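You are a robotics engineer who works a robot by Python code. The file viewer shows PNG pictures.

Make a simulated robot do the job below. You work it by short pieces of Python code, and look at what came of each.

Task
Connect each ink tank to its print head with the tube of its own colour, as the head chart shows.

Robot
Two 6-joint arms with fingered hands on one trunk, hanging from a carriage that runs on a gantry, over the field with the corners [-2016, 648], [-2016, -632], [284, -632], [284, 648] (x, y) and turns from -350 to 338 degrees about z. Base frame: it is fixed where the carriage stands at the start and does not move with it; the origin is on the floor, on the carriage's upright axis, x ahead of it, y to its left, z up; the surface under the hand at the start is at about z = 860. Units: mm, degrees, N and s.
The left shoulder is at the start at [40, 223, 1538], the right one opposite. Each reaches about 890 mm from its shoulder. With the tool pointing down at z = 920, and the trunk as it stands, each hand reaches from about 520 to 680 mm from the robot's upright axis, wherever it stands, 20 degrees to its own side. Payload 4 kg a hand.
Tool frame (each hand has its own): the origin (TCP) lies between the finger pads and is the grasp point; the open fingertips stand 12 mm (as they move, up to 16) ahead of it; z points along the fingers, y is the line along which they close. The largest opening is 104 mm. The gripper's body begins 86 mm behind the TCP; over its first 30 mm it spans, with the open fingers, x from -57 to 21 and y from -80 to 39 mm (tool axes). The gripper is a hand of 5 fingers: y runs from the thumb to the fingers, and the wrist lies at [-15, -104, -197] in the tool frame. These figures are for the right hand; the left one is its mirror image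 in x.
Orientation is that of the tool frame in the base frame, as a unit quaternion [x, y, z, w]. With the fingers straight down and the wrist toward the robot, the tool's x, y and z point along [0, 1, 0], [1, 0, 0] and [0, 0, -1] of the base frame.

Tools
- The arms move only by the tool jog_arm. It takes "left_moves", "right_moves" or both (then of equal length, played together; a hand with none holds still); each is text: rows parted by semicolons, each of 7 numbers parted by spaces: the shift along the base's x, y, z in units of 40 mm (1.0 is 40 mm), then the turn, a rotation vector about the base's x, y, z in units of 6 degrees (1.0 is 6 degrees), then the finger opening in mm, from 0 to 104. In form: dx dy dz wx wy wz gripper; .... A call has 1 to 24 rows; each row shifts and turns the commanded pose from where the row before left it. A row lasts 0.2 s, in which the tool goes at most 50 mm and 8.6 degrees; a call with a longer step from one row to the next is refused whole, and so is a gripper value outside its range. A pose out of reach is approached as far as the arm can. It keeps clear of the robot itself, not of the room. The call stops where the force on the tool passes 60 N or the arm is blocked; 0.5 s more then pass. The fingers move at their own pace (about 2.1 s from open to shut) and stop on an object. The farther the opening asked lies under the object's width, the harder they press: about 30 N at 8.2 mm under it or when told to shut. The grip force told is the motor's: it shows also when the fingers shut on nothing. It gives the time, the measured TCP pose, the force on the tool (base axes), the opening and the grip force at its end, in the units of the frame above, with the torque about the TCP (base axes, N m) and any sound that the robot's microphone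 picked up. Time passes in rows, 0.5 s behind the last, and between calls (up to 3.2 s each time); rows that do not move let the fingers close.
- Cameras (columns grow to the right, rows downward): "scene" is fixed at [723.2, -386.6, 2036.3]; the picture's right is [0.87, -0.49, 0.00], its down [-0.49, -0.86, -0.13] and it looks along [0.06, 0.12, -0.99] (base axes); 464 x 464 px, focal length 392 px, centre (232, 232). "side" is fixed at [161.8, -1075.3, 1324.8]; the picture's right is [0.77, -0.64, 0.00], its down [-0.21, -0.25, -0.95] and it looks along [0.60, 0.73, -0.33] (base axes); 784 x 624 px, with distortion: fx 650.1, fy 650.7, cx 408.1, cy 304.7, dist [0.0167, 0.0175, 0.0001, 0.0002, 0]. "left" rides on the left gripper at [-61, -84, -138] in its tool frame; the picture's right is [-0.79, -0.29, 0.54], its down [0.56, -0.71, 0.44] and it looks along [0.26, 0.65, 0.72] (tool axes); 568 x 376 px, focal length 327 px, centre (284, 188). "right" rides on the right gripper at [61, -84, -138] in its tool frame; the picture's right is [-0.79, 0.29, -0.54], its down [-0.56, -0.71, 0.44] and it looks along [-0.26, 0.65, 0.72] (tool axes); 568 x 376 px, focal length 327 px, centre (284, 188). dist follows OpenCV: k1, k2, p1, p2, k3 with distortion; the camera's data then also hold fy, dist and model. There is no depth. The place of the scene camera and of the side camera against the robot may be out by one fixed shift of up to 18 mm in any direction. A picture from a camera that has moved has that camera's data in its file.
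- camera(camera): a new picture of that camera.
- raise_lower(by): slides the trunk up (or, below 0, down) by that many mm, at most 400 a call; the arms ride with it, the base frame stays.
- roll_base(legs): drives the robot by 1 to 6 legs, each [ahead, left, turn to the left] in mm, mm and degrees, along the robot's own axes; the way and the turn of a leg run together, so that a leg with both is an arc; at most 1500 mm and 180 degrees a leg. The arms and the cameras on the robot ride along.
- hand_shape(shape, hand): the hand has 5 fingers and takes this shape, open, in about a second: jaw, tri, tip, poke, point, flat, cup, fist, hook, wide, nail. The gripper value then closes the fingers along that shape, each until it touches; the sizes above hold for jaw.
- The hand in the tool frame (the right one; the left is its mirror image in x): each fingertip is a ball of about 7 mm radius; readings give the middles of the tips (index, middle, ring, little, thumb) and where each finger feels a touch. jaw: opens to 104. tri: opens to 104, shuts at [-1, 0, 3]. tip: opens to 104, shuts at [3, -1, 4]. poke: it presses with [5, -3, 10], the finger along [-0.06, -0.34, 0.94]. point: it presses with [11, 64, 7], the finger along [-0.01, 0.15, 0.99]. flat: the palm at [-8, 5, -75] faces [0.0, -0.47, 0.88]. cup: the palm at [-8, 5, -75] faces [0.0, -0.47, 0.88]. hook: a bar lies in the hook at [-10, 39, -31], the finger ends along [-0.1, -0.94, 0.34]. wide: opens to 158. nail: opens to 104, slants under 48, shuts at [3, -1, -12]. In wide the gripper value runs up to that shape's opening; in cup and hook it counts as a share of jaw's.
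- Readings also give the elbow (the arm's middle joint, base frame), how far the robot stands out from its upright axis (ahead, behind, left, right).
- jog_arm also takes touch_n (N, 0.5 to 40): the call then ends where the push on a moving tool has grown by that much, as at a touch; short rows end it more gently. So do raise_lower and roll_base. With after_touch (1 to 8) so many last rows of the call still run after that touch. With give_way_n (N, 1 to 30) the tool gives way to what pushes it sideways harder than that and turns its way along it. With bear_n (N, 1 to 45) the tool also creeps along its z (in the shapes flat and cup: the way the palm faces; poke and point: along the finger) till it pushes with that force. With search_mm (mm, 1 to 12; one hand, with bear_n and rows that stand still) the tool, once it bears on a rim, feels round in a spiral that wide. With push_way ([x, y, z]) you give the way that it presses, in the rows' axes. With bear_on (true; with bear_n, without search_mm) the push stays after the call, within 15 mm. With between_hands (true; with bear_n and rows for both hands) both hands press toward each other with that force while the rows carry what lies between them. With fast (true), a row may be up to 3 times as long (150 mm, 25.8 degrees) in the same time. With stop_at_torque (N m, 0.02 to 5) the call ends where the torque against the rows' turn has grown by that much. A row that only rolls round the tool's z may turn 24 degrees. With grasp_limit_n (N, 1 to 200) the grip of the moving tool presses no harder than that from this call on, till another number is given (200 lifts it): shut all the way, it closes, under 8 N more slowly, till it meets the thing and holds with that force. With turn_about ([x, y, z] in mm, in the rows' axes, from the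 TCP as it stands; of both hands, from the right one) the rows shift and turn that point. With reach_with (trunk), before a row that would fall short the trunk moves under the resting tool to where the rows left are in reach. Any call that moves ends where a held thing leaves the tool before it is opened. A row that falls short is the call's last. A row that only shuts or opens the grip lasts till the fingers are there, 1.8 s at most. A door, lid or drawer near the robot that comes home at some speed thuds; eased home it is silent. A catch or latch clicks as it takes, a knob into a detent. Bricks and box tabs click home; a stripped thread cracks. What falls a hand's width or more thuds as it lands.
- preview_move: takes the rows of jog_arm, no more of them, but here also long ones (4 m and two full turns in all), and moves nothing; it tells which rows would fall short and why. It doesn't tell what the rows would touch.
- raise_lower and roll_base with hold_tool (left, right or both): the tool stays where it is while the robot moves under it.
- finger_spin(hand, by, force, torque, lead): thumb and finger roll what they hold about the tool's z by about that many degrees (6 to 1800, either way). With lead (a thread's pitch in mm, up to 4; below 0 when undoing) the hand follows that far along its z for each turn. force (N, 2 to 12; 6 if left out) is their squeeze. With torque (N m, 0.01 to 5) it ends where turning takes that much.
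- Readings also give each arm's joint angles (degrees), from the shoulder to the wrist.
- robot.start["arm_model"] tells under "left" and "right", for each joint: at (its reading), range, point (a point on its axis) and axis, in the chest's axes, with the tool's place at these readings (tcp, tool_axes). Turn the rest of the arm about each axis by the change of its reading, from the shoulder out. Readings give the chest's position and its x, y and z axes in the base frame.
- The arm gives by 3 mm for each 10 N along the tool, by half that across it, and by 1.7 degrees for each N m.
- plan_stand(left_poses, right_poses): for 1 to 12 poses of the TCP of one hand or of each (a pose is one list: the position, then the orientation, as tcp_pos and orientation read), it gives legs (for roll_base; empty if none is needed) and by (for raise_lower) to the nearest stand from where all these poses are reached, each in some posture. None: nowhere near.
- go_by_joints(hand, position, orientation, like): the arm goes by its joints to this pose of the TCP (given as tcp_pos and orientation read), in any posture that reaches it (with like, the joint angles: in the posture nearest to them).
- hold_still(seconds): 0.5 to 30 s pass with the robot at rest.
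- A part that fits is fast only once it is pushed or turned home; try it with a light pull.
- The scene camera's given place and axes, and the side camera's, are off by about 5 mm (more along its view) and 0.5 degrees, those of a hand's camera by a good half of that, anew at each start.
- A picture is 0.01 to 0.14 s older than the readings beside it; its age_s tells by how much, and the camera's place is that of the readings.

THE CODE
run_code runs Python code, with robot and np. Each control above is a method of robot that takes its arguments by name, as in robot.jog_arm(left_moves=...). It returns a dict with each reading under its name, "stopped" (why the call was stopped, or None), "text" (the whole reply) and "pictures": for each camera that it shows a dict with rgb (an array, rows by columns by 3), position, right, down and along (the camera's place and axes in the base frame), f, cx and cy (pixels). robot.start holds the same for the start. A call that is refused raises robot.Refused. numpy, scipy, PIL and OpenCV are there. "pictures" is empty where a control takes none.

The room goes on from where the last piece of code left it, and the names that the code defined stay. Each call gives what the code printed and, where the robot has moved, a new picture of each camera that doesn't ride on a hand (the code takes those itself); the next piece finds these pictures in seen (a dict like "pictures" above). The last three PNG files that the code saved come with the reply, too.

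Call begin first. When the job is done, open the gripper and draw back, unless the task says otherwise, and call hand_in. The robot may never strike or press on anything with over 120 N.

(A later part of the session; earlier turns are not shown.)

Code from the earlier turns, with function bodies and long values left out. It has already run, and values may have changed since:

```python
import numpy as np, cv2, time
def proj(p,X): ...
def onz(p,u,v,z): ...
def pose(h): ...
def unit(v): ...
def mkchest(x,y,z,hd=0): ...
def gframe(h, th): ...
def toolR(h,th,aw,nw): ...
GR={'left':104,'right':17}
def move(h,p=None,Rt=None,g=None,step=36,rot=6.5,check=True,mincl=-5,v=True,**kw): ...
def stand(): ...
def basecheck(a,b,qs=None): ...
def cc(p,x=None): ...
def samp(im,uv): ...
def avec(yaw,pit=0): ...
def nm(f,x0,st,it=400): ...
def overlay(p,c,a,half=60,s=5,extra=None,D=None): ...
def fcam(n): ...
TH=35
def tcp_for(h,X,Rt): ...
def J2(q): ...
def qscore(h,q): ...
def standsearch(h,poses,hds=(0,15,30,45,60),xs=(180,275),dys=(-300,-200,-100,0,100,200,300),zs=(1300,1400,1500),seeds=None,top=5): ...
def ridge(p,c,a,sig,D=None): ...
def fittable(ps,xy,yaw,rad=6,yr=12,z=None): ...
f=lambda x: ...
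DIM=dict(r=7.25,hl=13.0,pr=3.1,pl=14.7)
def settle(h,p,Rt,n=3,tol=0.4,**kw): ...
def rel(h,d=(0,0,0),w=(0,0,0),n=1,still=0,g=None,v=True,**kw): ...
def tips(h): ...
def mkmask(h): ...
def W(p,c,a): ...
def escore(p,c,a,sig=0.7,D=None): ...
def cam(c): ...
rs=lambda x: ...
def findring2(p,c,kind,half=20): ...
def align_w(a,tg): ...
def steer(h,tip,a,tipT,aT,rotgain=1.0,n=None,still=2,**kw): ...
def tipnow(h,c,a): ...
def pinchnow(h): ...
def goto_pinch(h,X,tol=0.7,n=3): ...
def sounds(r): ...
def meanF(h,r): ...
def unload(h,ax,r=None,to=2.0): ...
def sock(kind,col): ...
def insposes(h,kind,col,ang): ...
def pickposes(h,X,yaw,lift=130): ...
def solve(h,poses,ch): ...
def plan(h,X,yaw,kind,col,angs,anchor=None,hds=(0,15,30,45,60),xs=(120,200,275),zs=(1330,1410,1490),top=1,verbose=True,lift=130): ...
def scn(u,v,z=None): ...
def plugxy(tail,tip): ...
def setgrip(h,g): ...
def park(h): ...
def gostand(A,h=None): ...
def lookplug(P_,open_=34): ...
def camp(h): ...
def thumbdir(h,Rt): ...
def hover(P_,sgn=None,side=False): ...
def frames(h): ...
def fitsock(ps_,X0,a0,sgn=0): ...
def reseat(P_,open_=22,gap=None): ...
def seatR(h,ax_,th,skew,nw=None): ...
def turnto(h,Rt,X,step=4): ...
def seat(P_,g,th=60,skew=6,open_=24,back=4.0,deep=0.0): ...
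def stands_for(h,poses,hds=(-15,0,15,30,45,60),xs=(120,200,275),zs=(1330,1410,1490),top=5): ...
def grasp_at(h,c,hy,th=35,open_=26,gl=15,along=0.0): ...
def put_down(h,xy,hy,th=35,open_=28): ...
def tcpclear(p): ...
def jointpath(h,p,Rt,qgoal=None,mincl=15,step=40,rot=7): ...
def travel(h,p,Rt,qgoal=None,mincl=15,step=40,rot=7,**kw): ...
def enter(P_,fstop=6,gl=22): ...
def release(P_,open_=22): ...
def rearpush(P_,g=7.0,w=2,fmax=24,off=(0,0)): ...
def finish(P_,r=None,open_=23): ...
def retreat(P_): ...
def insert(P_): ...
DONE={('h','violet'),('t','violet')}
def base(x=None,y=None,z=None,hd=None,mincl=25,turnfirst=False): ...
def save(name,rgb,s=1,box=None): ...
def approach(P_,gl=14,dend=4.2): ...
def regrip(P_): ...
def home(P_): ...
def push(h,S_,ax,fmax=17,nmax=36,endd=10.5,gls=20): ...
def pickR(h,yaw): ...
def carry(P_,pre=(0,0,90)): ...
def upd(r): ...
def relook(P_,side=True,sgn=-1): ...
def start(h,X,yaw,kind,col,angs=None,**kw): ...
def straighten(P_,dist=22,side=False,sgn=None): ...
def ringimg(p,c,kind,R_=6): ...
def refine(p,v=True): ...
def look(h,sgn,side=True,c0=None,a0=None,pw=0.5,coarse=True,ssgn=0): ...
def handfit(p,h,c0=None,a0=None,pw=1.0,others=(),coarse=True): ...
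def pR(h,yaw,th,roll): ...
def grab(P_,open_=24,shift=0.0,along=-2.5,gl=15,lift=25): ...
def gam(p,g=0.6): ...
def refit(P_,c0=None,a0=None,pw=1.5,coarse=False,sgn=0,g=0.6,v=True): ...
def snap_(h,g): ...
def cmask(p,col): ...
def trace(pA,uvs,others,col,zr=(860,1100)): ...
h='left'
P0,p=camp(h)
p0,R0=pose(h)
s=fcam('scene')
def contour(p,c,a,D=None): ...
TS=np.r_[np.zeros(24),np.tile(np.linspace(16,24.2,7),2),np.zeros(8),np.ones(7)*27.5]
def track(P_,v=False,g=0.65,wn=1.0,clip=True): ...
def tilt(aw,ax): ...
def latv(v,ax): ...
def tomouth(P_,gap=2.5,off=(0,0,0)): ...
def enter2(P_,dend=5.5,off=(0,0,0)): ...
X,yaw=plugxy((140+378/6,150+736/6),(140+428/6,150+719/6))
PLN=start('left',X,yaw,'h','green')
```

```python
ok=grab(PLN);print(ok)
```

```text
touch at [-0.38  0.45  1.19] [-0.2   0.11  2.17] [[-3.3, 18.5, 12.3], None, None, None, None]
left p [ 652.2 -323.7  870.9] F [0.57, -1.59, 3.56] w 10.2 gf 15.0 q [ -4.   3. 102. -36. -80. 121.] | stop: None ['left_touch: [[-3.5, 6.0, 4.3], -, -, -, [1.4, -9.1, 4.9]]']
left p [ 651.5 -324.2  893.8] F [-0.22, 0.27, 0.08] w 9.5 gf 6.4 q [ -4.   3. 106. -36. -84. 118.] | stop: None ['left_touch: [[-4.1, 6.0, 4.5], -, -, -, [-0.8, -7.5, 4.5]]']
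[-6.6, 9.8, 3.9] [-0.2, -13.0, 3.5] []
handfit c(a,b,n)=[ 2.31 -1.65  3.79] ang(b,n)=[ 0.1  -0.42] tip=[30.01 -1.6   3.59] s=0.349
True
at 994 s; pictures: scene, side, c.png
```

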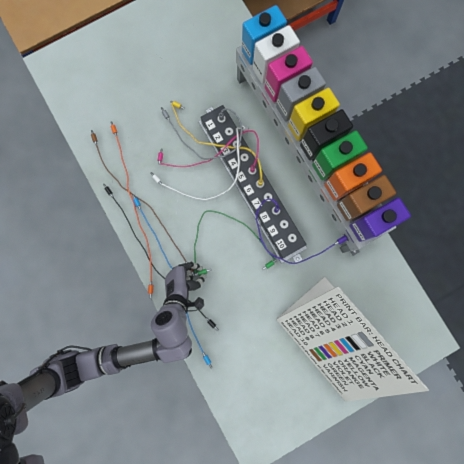

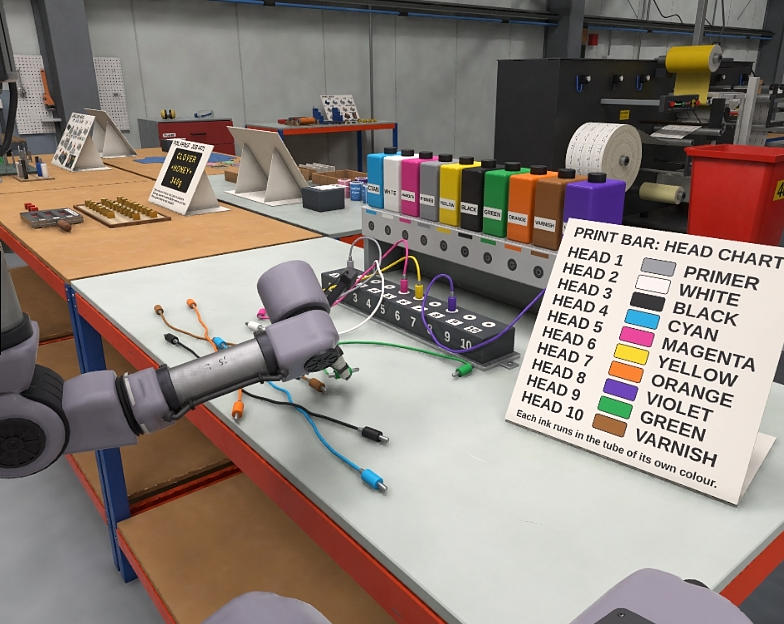

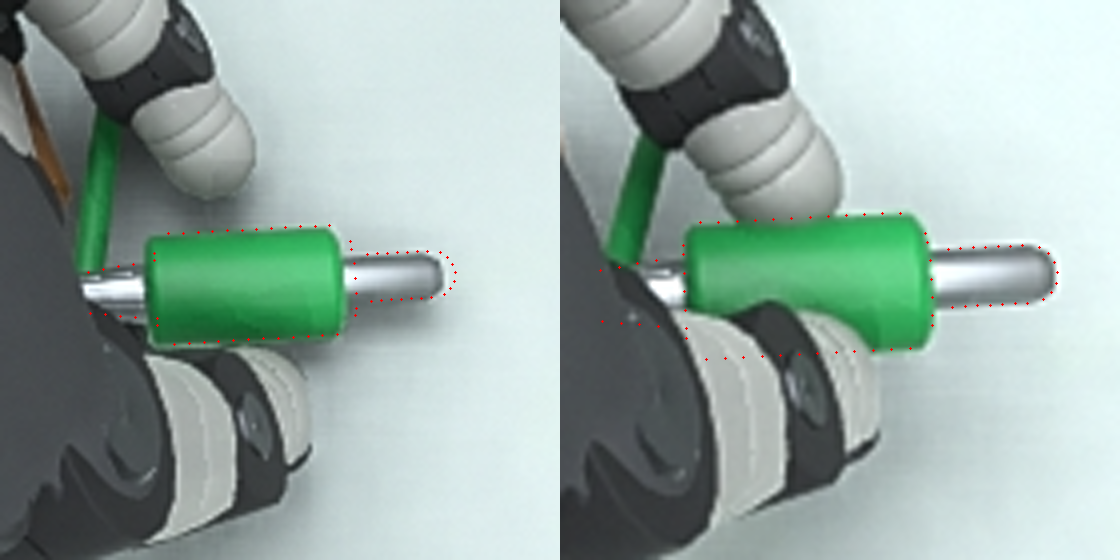

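```python
carry(PLN,pre=(0,0,120));hover(PLN)
```

```text
left p [ 841.1 -323.2 1023.3] F [0.5, -0.3, 0.4] w 9.5 gf 7.2 q [ 10.  26. 100.  15. -38. -45.] | stop: None ['left_touch: [[-4.1, 6.6, 5.0], -, -, -, [-1.7, -6.6, 3.8]]']
left p [ 931.6 -323.5  979.8] F [-0.04, 0.05, -0.3] w 10.0 gf 7.0 q [ 27.  20.  72.  25. -28. -63.] | stop: None ['left_touch: [[-3.5, 4.6, 4.5], -, -, -, [-0.9, -8.5, 4.2]]']
rings ['h9', 'h10'] corr [ 0.36  1.24 -0.   -0.01 -0.    0.01] res 0.1
handfit c(a,b,n)=[ 2.12 -1.7   3.82] ang(b,n)=[3.25 0.84] tip=[29.77 -0.13  4.23] s=0.226
tip-socket [ 2.93  2.21 29.86] axis [-0.02  0.05 -1.  ]
at 1005 s; pictures: scene, side, a.png
```

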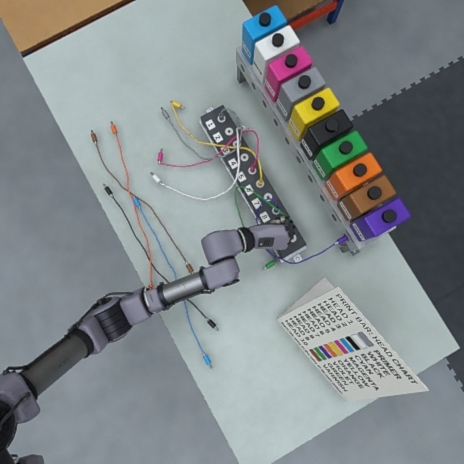

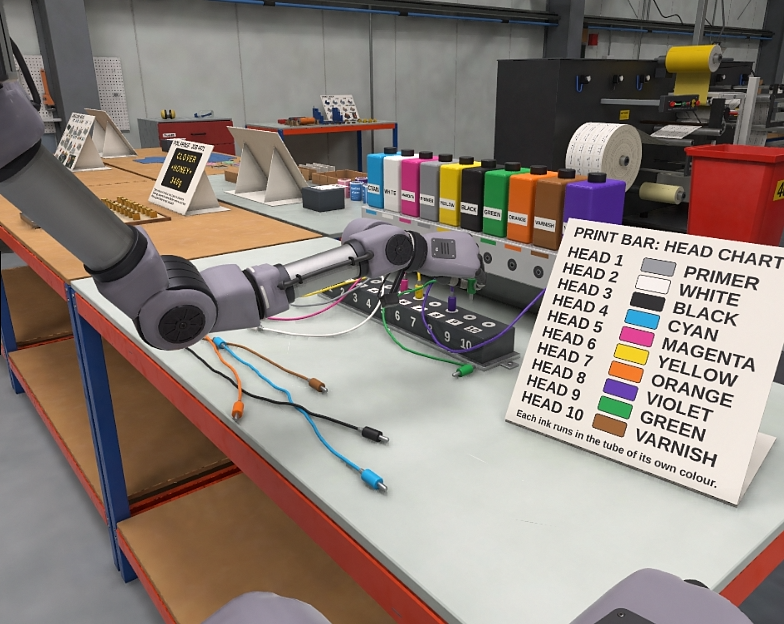

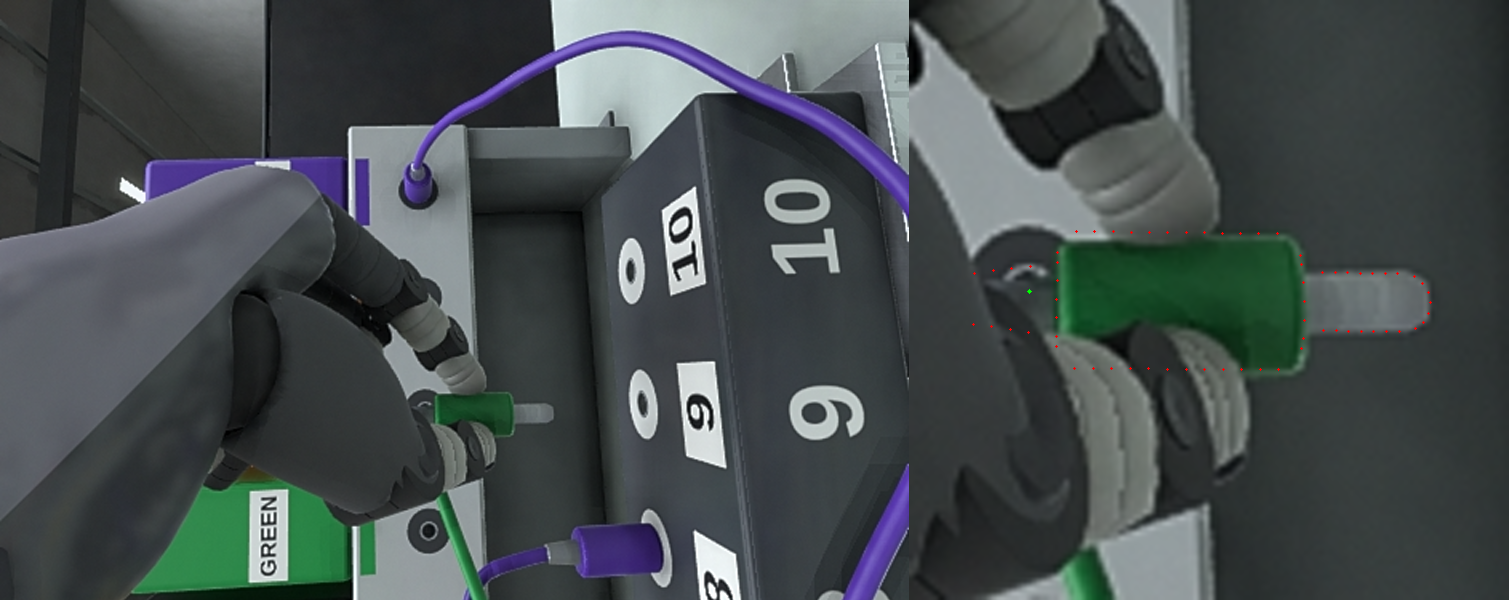

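```python
relook(PLN,True,0);print(PLN['L']['tip']-sock('h','green')[0],PLN['L']['aw'])
tomouth(PLN);ok=enter2(PLN)
```

```text
rings ['h9', 'h10'] corr [ 0.59  1.22 -0.1  -0.   -0.01  0.01] res 0.04000000000000001
handfit c(a,b,n)=[ 2.15 -1.67  3.77] ang(b,n)=[3.08 1.07] tip=[29.8  -0.18  4.29] s=0.565
[ 3.24  2.19 29.73] [-0.01  0.05 -1.  ]
track dx [ 0.09  0.43  0.16 -1.17 -0.36] s 0.34 tip-S [ 0.32  0.49 10.48] [ 0.   -0.01 -1.  ]
mouth: ball off [0.02 0.11 0.  ] gap 2.7 axis [-0.01 -0.01 -1.  ] tilt 0.6 s 0.26
[-1.7 -0.2 l[0.2 0.2] t1] [-0.4 -0.7 l[0.4 0.2] t1] [0.6 -0.2 l[0.1 0.1] t1] [2.2 -0.2 l[0.1 0.3] t2] [3.8 -0.0 l[0.3 0.2] t2] [5.1 0.8 l[0.4 0.4] t2] [4.9 2.0 l[ 0.2 -0.1] t6] [5.6 3.1 l[ 0.3 -0.8] t5] entered ball [-1.76 -0.01 -2.53] axis [-0.09  0.01 -1.  ] [ 0.28 -0.82  3.13]
at 1019 s; pictures: scene, side, a.png, b.png
```

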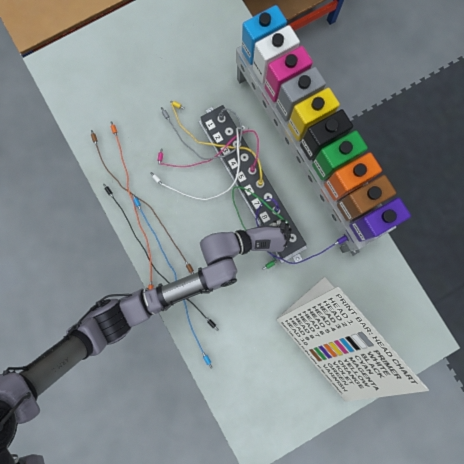

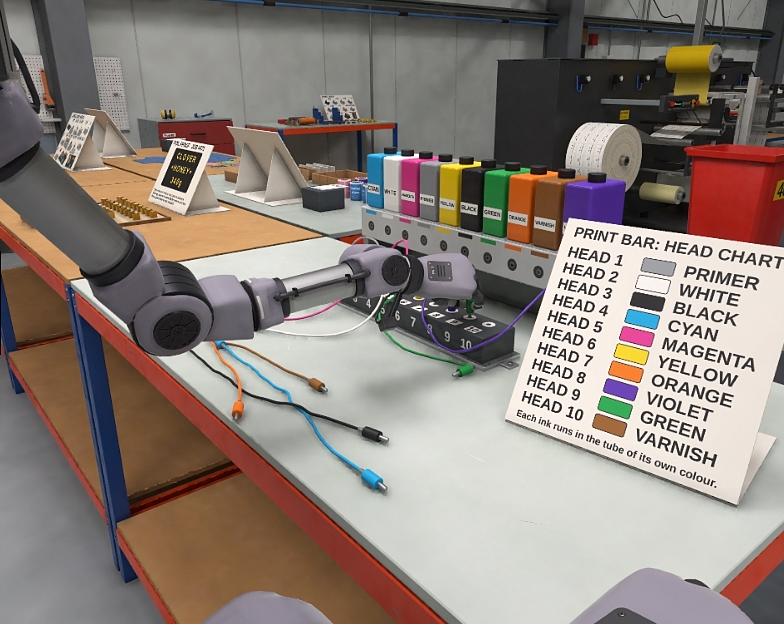

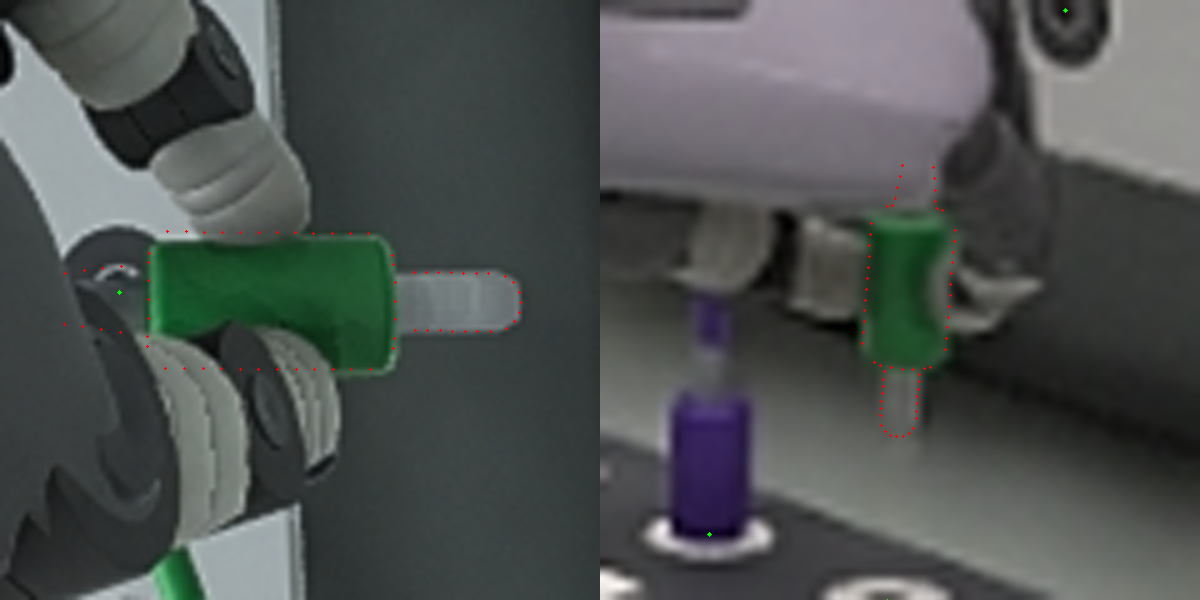

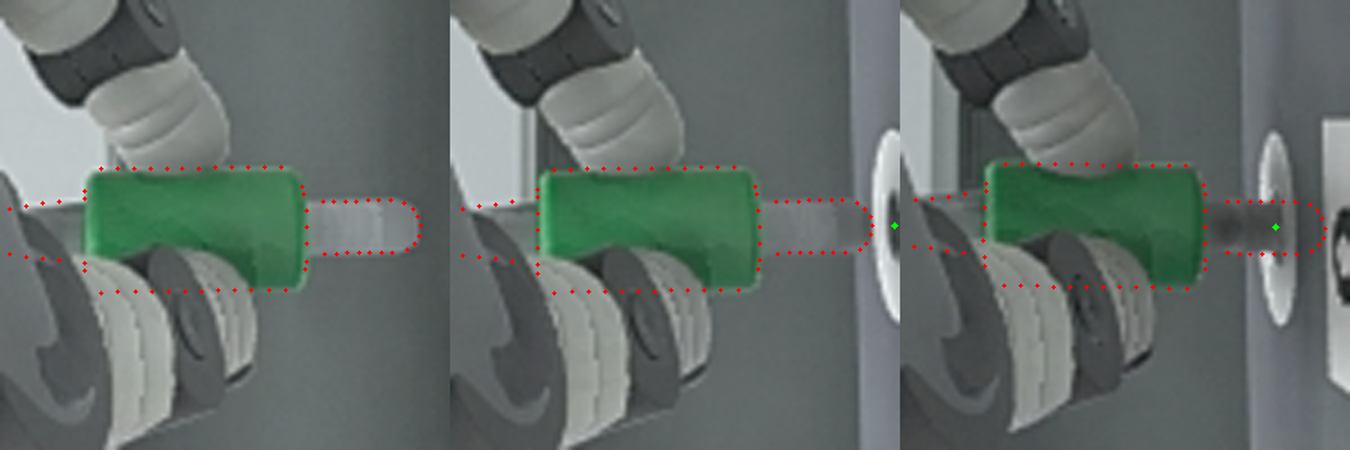

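```python
PLN['ims']=[overlay(PLN['L']['p'],PLN['L']['cw'],PLN['L']['aw'],50,4)]
home(PLN)
```

```text
11 steps [17.1 11.3N e(2.0,-5.2) F(-0.8,-1.6) u(0.01,0.06) w7.7 g25 s0.9] [16.9 11.6N e(2.0,-5.0) F(-0.8,-2.5) u(-0.01,0.01) w7.8 g28 s0.9] [13.9 9.1N e(2.5,-5.4) F(-1.3,-1.5) u(-0.02,0.02) w7.7 g28 s-0.1 ['heard: snap']]
pressed [-5.96 -1.34 15.79] []
unloaded [ 2.49 -1.44  3.46]
gap,tilt,off [-1.5  -1.37  0.28  0.4  -0.21] s 0.41
GAP? -1.503442269614466
at 1041 s; pictures: scene, side, b.png
```

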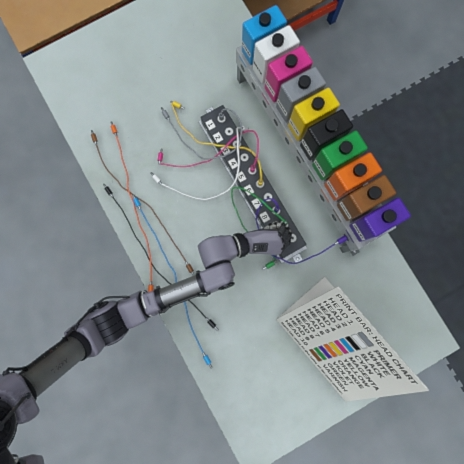

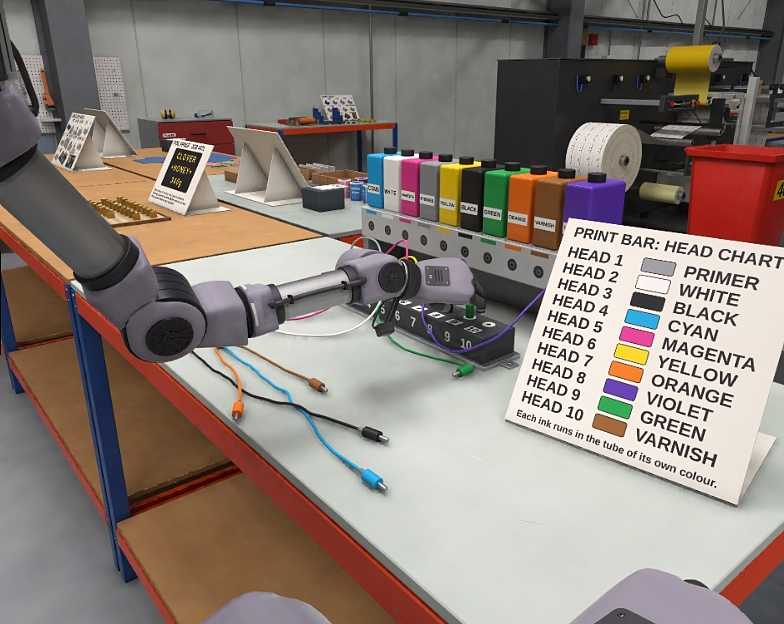

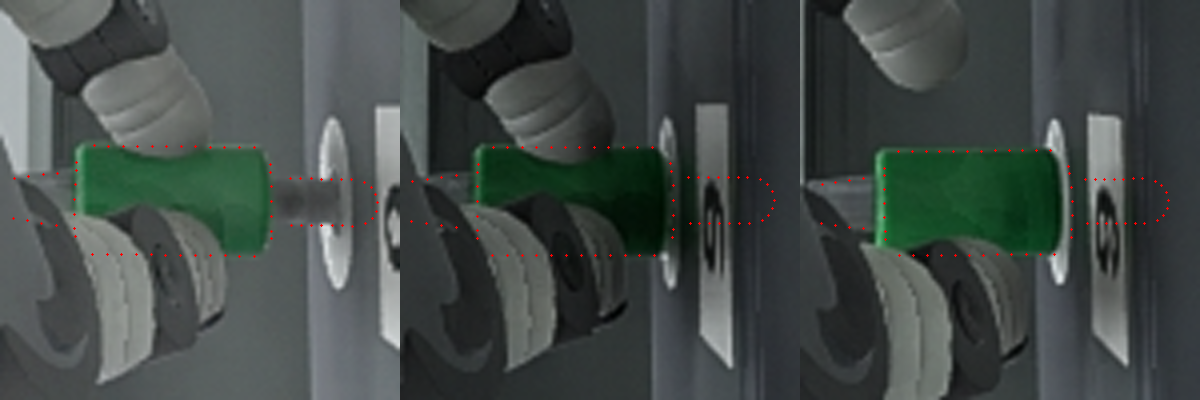

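```python
retreat(PLN);DONE.add(('h','green'))
def home(P_):
    h=P_['h'];S_,ax_=sock(P_['kind'],P_['col']);P_['ims']=[overlay(P_['L']['p'],P_['L']['cw'],P_['L']['aw'],50,4)]
    try:
        snap,r,PS=push(h,S_,ax_,gls=16,fmax=17,endd=11);P_['ims'].append(overlay(gam(PS[-1]),S_-ax_*13,ax_,50,4))
        if not snap: print('NO SNAP');return False
        g,cw,aw=finish(P_,r);P_['ims'].append(P_['imF'])
        if g>1.2: print('GAP?',g);return False
        retreat(P_);DONE.add((P_['kind'],P_['col']));print('DONE',P_['kind'],P_['col']);return True
    finally: save('c.png',np.hstack(P_['ims']))
rel('left',(-110,0,60),n=5,still=1)
save('a.png',gam(cc(cam('left')),.8)['rgb'],2)
s=fcam('scene');save('b.png',s['rgb'],5,(80,90,400,380))
```

```text
left p [ 812.6 -353.1  990.8] F [-0.1, -0.1, -0.3] w 24.1 gf 0.1 q [  5.  20. 102.   9. -34. -43.] | stop: None []
left p [ 706.1 -353.9 1050.9] F [0.1, -0.7, 0.0] w 24.1 gf 0.0 q [-11.  28. 128.   1. -44. -27.] | stop: None []
at 1045 s; pictures: scene, side, a.png, b.png
```

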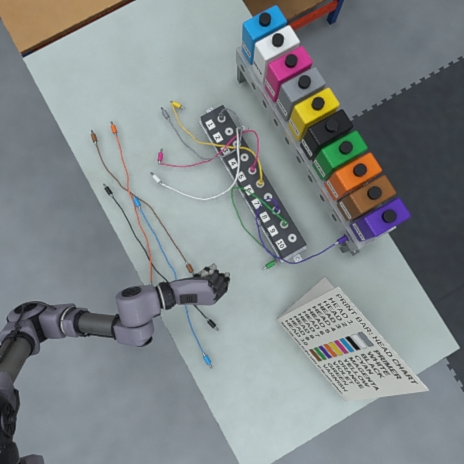

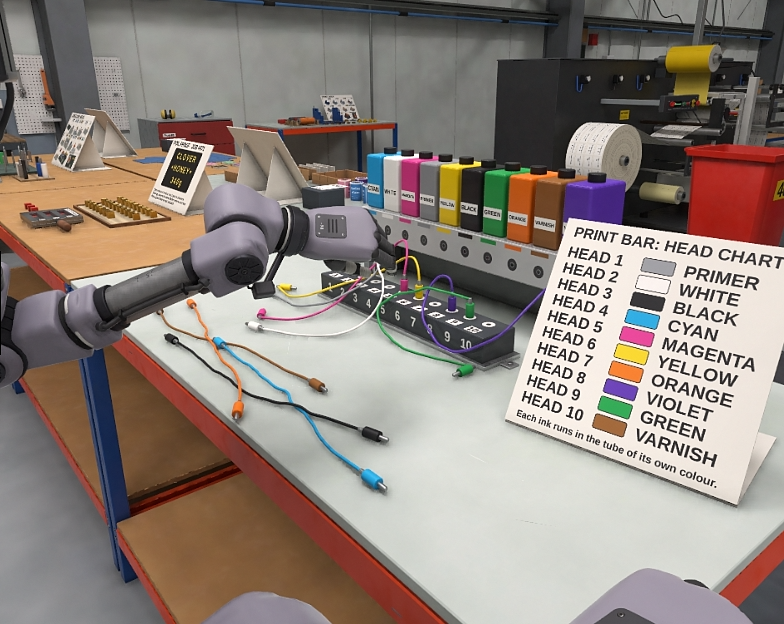

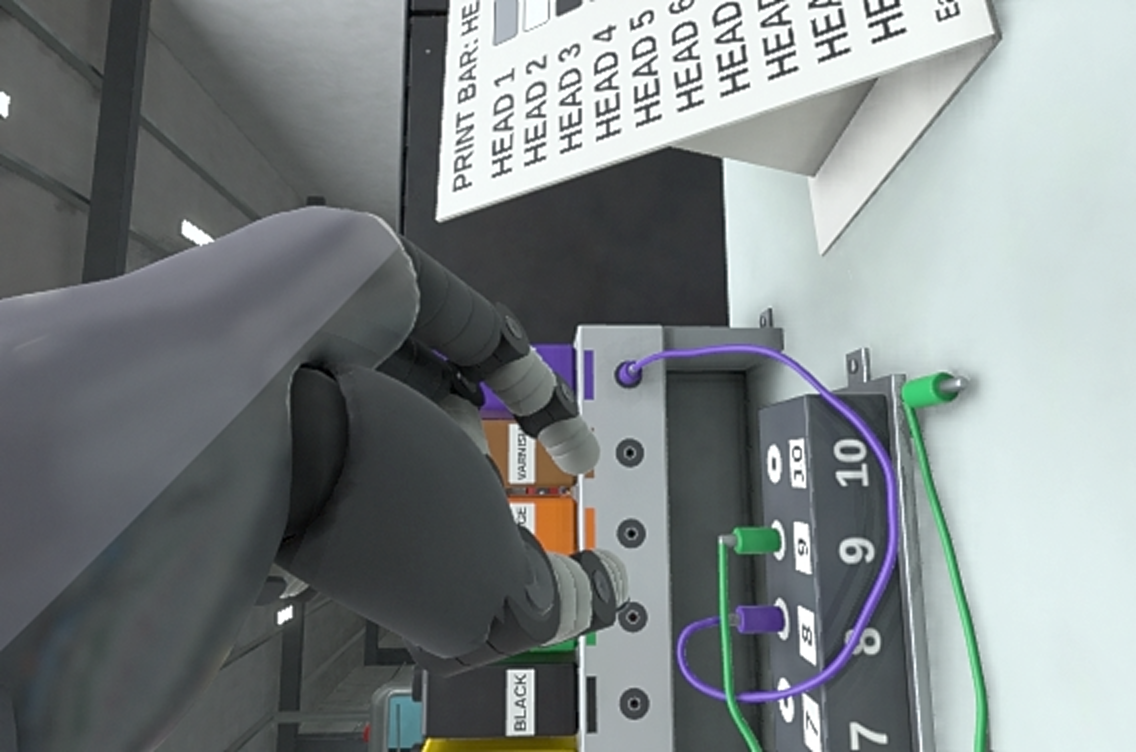

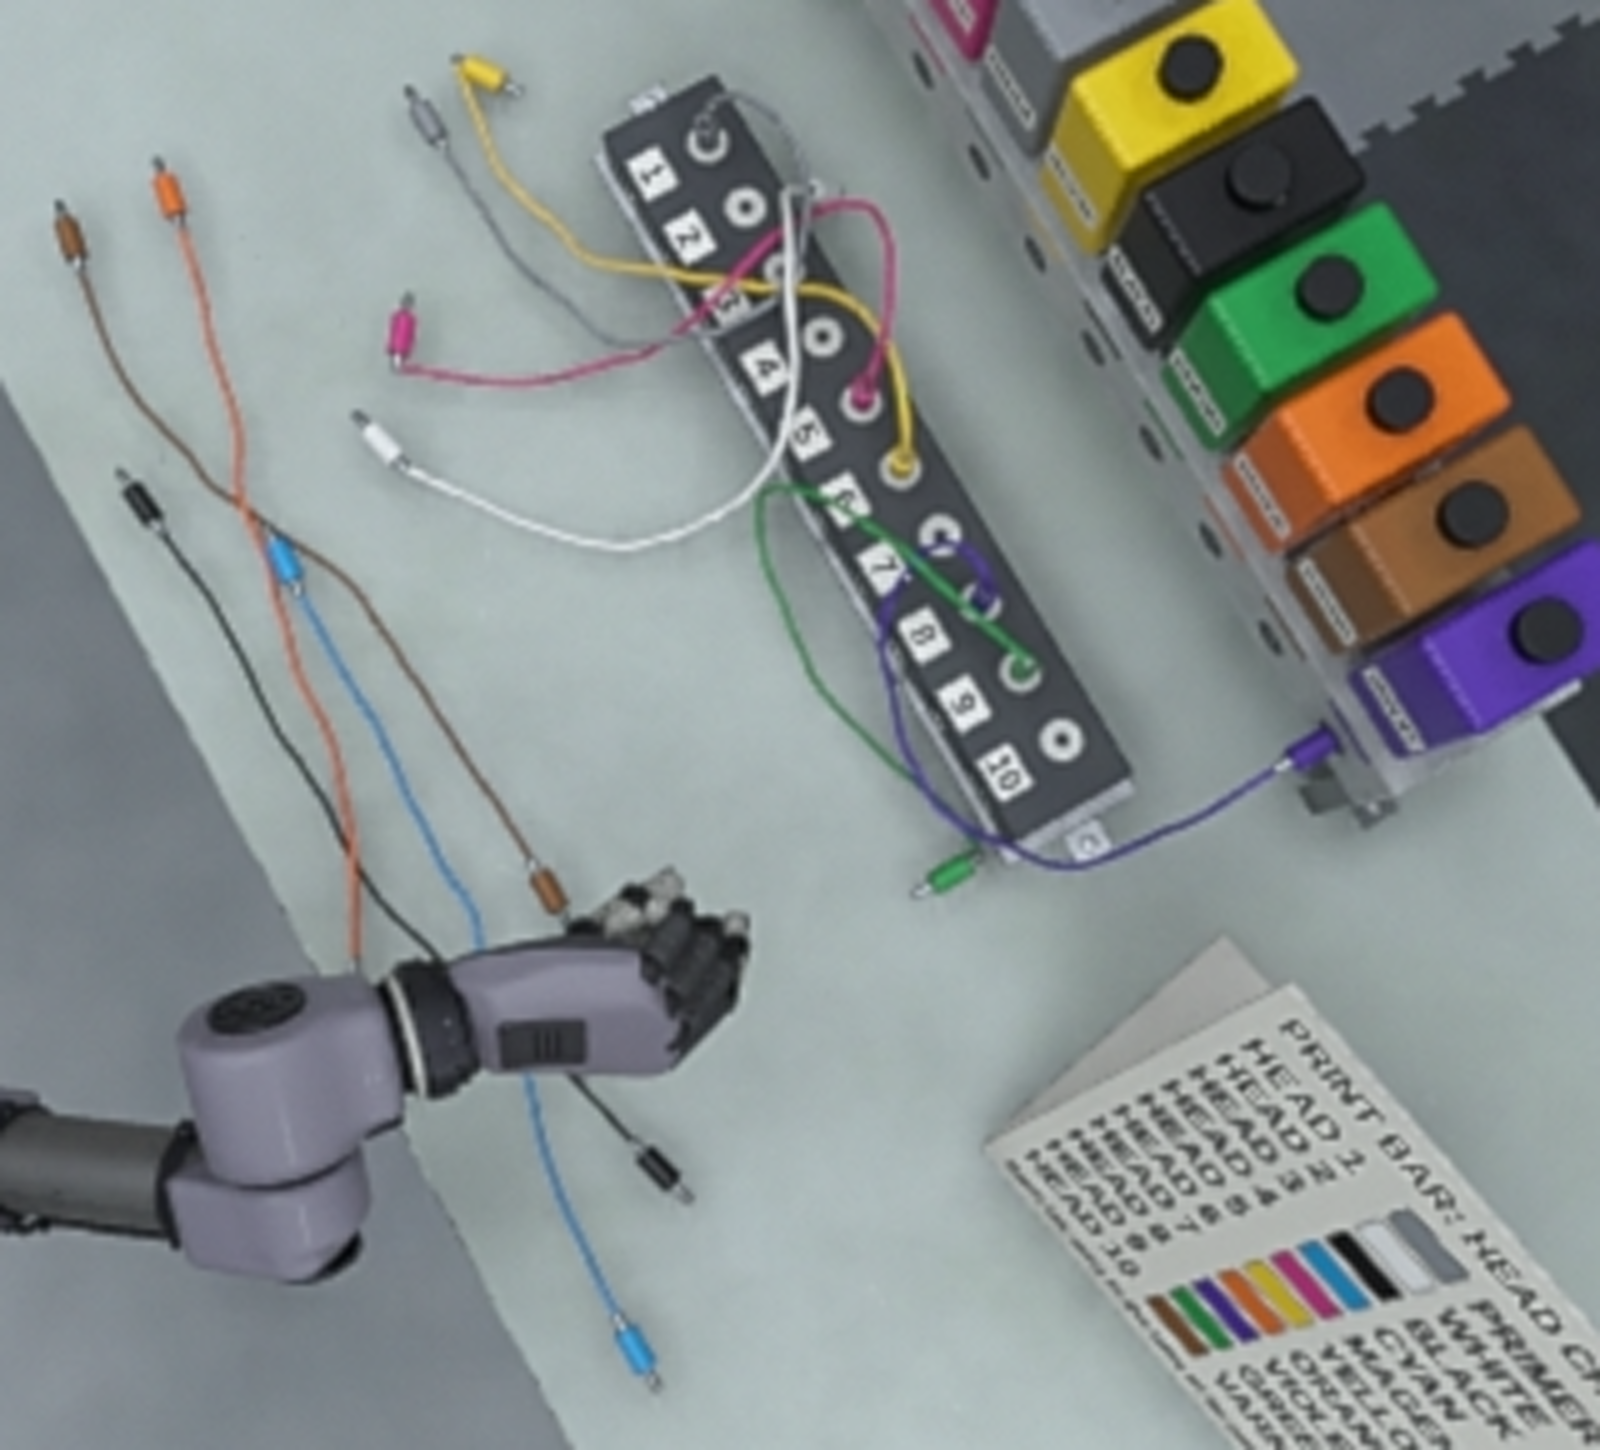

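```python
sS=fcam('scene');sD=fcam('side')
def wmask(p):
    g=p['rgb'].astype(np.float32).min(2);return np.clip((cv2.GaussianBlur(g,(0,0),0.6)-cv2.medianBlur(g.astype(np.uint8),9))/40,0,1).astype(np.float32)
m=wmask(sD)
T=[]
for u,v in [(520,520),(620,547),(690,530),(745,495),(778,455),(792,400),(793,340)]:
    u,v=80+u/5,90+v/5;zs=np.arange(860,1000,.5);Xs=np.array([onz(sS,u,v,z) for z in zs]);sc=samp(m[...,None],proj(sD,Xs))[:,0]
    pk=[i for i in range(1,len(sc)-1) if sc[i]>=sc[i-1] and sc[i]>sc[i+1] and sc[i]>0.25]
    print((u,v),[(Xs[i].round(),round(float(sc[i]),2)) for i in pk]);T.append(Xs)
im=cv2.resize(sD['rgb'][220:360,230:430],None,fx=7,fy=7,interpolation=cv2.INTER_CUBIC)
for Xs in T:
    for X in Xs[::20]: q=(proj(sD,X)-[230,220])*7;cv2.circle(im,(int(q[0]),int(q[1])),2,(255,0,0),-1)
save('a.png',im)
```

```text
(184.0, 194.0) [(array([725., -89., 864.]), 0.25), (array([ 724., -100.,  906.]), 0.44)]
(204.0, 199.4) [(array([ 769., -135.,  868.]), 0.46), (array([ 766., -151.,  944.]), 1.0), (array([ 764., -157.,  968.]), 0.97), (array([ 763., -162.,  991.]), 1.0)]
(218.0, 196.0) [(array([ 810., -148.,  876.]), 0.6), (array([ 806., -160.,  932.]), 0.68), (array([ 803., -166.,  960.]), 0.94), (array([ 803., -167.,  964.]), 0.96), (array([ 802., -169.,  974.]), 0.95), (array([ 802., -170.,  978.]), 0.9)]
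(229.0, 189.0) [(array([ 847., -151.,  898.]), 1.0), (array([ 842., -160.,  940.]), 1.0), (array([ 842., -161.,  947.]), 1.0), (array([ 840., -165.,  964.]), 1.0), (array([ 838., -168.,  978.]), 1.0), (array([ 837., -169.,  986.]), 0.7), (array([ 836., -172.,  998.]), 1.0)]
(235.6, 181.0) [(array([ 882., -131.,  862.]), 0.3), (array([ 878., -137.,  886.]), 1.0), (array([ 877., -139.,  896.]), 1.0), (array([ 875., -142.,  910.]), 0.85), (array([ 873., -145.,  924.]), 1.0), (array([ 871., -147.,  934.]), 1.0), (array([ 870., -149.,  940.]), 0.68), (array([ 869., -151.,  953.]), 1.0), (array([ 866., -155.,  968.]), 1.0), (array([ 865., -157.,  976.]), 0.3)]
(238.4, 170.0) [(array([ 904., -108.,  872.]), 1.0), (array([ 903., -110.,  880.]), 1.0), (array([ 902., -111.,  886.]), 1.0), (array([ 898., -117.,  910.]), 1.0), (array([ 897., -119.,  917.]), 0.92), (array([ 895., -122.,  930.]), 1.0), (array([ 892., -127.,  948.]), 0.88), (array([ 889., -131.,  968.]), 0.89)]
(238.6, 158.0) [(array([925., -74., 867.]), 0.74), (array([920., -81., 892.]), 1.0), (array([917., -85., 908.]), 1.0), (array([916., -87., 916.]), 0.52), (array([914., -91., 930.]), 1.0), (array([911., -95., 944.]), 1.0), (array([911., -95., 946.]), 1.0), (array([909., -98., 955.]), 0.48), (array([ 901., -110.,  998.]), 0.5)]
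at 1045 s; pictures: a.png
```

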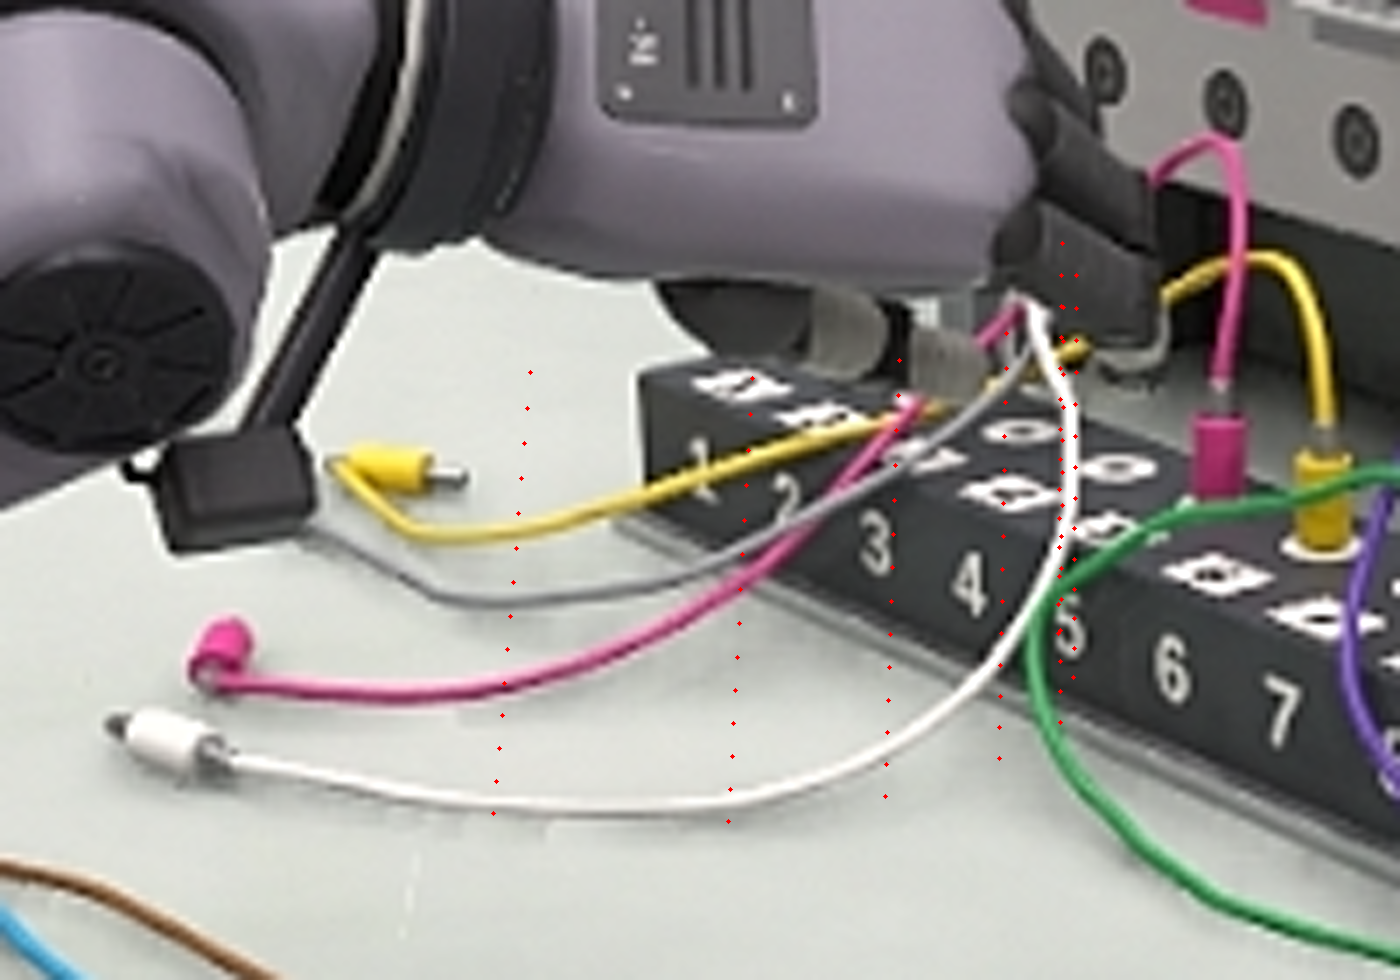

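```python
h='left';G=np.array([826,-150,885.])
for th,hy in [(20,-10),(10,-10),(25,-25)]:
    Rt=toolR(h,th,avec(hy),[0,0,-1]);g=tcp_for(h,G-[0,0,11],Rt)
    poses=[(g+[0,0,70],Rt),(g,Rt),(g+[30,30,200],Rt)]
    print(th,hy);res=stands_for(h,poses,hds=(15,30,45),zs=(1410,1490),top=3)
```

```text
20 -10
64.5 [ 200. -525. 1490.  -15.] [ 23.  13.  38. -34. -58. 129.] [84, 33, 165] 44
64.2 [ 275. -600. 1490.  -15.] [  5.  20.  59. -23. -61. 125.] [84, 33, 165] 44
62.6 [ 200. -450. 1490.  -15.] [ 24.   6.  39. -40. -63. 133.] [84, 33, 165] 44
10 -10
58.0 [ 200. -600. 1490.  -30.] [  9.  32.  43.  -8. -64. 123.] [79, 34, 138] -48
57.3 [ 275. -600. 1490.  -15.] [ 11.  20.  52. -22. -68. 117.] [79, 34, 138] 44
55.6 [ 120. -600. 1410.  -30.] [ 24.  35.  35.  -9. -68. 114.] [79, 34, 138] 17
25 -25
65.0 [ 120. -525. 1410.  -15.] [ 26.  17.  46. -25. -53. 109.] [80, 29, 179] 43
65.0 [ 120. -450. 1410.  -15.] [ 26.  10.  48. -32. -58. 113.] [80, 29, 179] 43
65.0 [ 200. -600. 1410.  -15.] [  7.  27.  68. -12. -57. 109.] [80, 29, 179] 43
at 1045 s; pictures: none, as the robot has not moved
```

```python
Rt=toolR(h,22,avec(-15),[0,0,-1]);g=tcp_for(h,G-[0,0,11],Rt);A=np.array([130,-450,1410,-15.])
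r_=solve(h,[(g+[0,0,70],Rt),(g,Rt),(g+[30,30,200],Rt)],mkchest(*A));print(r_[0],r_[1])
gostand(A,h);GR[h]=32
travel(h,g+[-40,0,130],Rt,r_[1][0]);move(h,g+[0,0,70],Rt,v=False);P0,p=camp(h)
rel(h,G+[0,0,22]-P0,n=4,still=2)
P0,p=camp(h);im=p['rgb'].copy()
for X in np.array([(769,-135,868),(810,-148,876),(847,-151,898),(873,-145,924),(892,-127,948.)]): cv2.circle(im,tuple(int(v) for v in proj(p,X)),1,(255,0,0),-1)
cv2.circle(im,tuple(int(v) for v in proj(p,G)),1,(0,0,255),-1)
save('a.png',im,2.5)
```

```text
63.82085910291275 [array([ 28.07,   8.88,  60.14, -31.85, -77.92, 111.94]), array([ 30.24,   8.  ,  43.11, -35.57, -65.68, 120.87]), array([ 36.84,  14.11,  68.86, -26.71, -91.18, 100.1 ])]
left p [ 590.6 -414.9 1004.1] F [-0.2, 0.0, 0.0] w 24.1 gf 0.0 q [-30.  16. 138.   1. -35.  -2.] | stop: None []
Traceback (most recent call last):
  File "code114", line 3, in <module>
    gostand(A,h);GR[h]=32
    ~~~~~~~^^^^^
  File "code36", line 38, in gostand
    base(*A,turnfirst=True)
    ~~~~^^^^^^^^^^^^^^^^^^^
  File "code63", line 4, in base
    a=stand();return _base(x,y,z,hd,min(mincl,basecheck(a,a)-1),turnfirst)
                     ~~~~~^^^^^^^^^^^^^^^^^^^^^^^^^^^^^^^^^^^^^^^^^^^^^^^^
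  File "code8", line 24, in base
    if cl<mincl: raise Exception(f'base path {s_} clearance {cl}')
                 ^^^^^^^^^^^^^^^^^^^^^^^^^^^^^^^^^^^^^^^^^^^^^^^^^
Exception: base path z clearance 23.01514038585374
at 1046 s; pictures: scene, side
```

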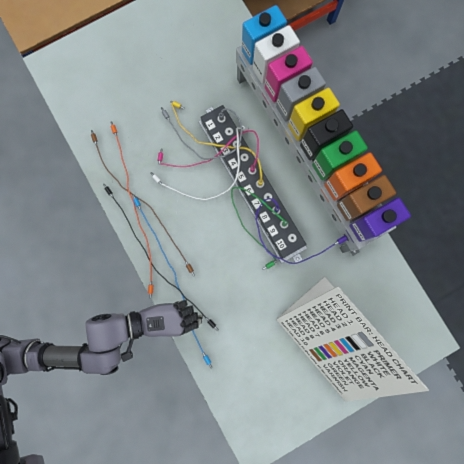

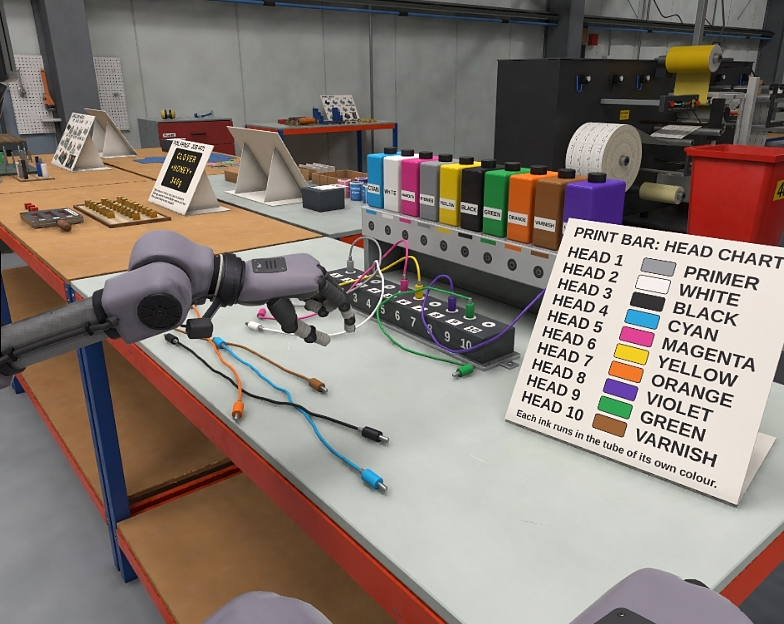

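```python
def gostand(A,h=None):
    o='left' if h=='right' else 'right';park(o);A=np.array(A,float)
    def tryit(m):
        a=stand()
        if np.abs(a-A).max()<14 and abs(a[3]-A[3])<2: return True
        m=min(m,basecheck(a,a)-1,basecheck(A,A)-1)
        if m<20: return False
        mids=[[np.r_[a[:2],A[2],a[3]],np.r_[A[:3],a[3]]],[np.r_[A[:2],a[2],a[3]],np.r_[A[:3],a[3]]],[np.r_[a[:2],A[2],a[3]],np.r_[a[:2],A[2:]]],[np.r_[A[:2],a[2],a[3]],np.r_[A[:2],a[2],A[3]]],[np.r_[a[:3],A[3]],np.r_[A[:2],a[2],A[3]]],[np.r_[a[:3],A[3]],np.r_[a[:2],A[2:]]]]
        sc=[min(basecheck(a,q[0]),basecheck(q[0],q[1]),basecheck(q[1],A)) for q in mids];i=int(np.argmax(np.minimum(sc,60)))
        if sc[i]<m: return False
        prev=a
        for q in mids[i]+[A]:
            d=np.abs(q-prev)
            if d[2]>5: base(z=q[2],mincl=15)
            elif d[:2].max()>5: base(x=q[0],y=q[1],mincl=15)
            elif d[3]>1.5: base(hd=q[3],mincl=15)
            prev=q
        return True
    if tryit(45): return
    park(h)
    if not tryit(25): raise Exception('no base path')
gostand(A,h);GR[h]=32
travel(h,g+[-40,0,130],Rt,r_[1][0]);move(h,g+[0,0,70],Rt,v=False);P0,p=camp(h)
rel(h,G+[0,0,22]-P0,n=4,still=2)
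P0,p=camp(h);im=p['rgb'].copy()
for X in np.array([(769,-135,868),(810,-148,876),(847,-151,898),(873,-145,924),(892,-127,948.)]): cv2.circle(im,tuple(int(v) for v in proj(p,X)),1,(255,0,0),-1)
cv2.circle(im,tuple(int(v) for v in proj(p,G)),1,(0,0,255),-1)
save('a.png',im,2.5)
```

```text
stand [ 132.  -449.2 1330.5  -15. ]
stand [ 132.  -448.7 1411.7  -15. ]
left p [ 782.2 -148.8 1007.2] F [-0.5, 0.1, -0.7] w 31.4 gf 0.1 q [ 22.   9.  81. -30. -91. 105.] | stop: None []
left p [ 822.  -147.8  909.7] F [0.1, 0.02, -0.32] w 31.4 gf 0.1 q [ 28.   8.  53. -33. -72. 115.] | stop: None []
at 1056 s; pictures: scene, side, a.png
```

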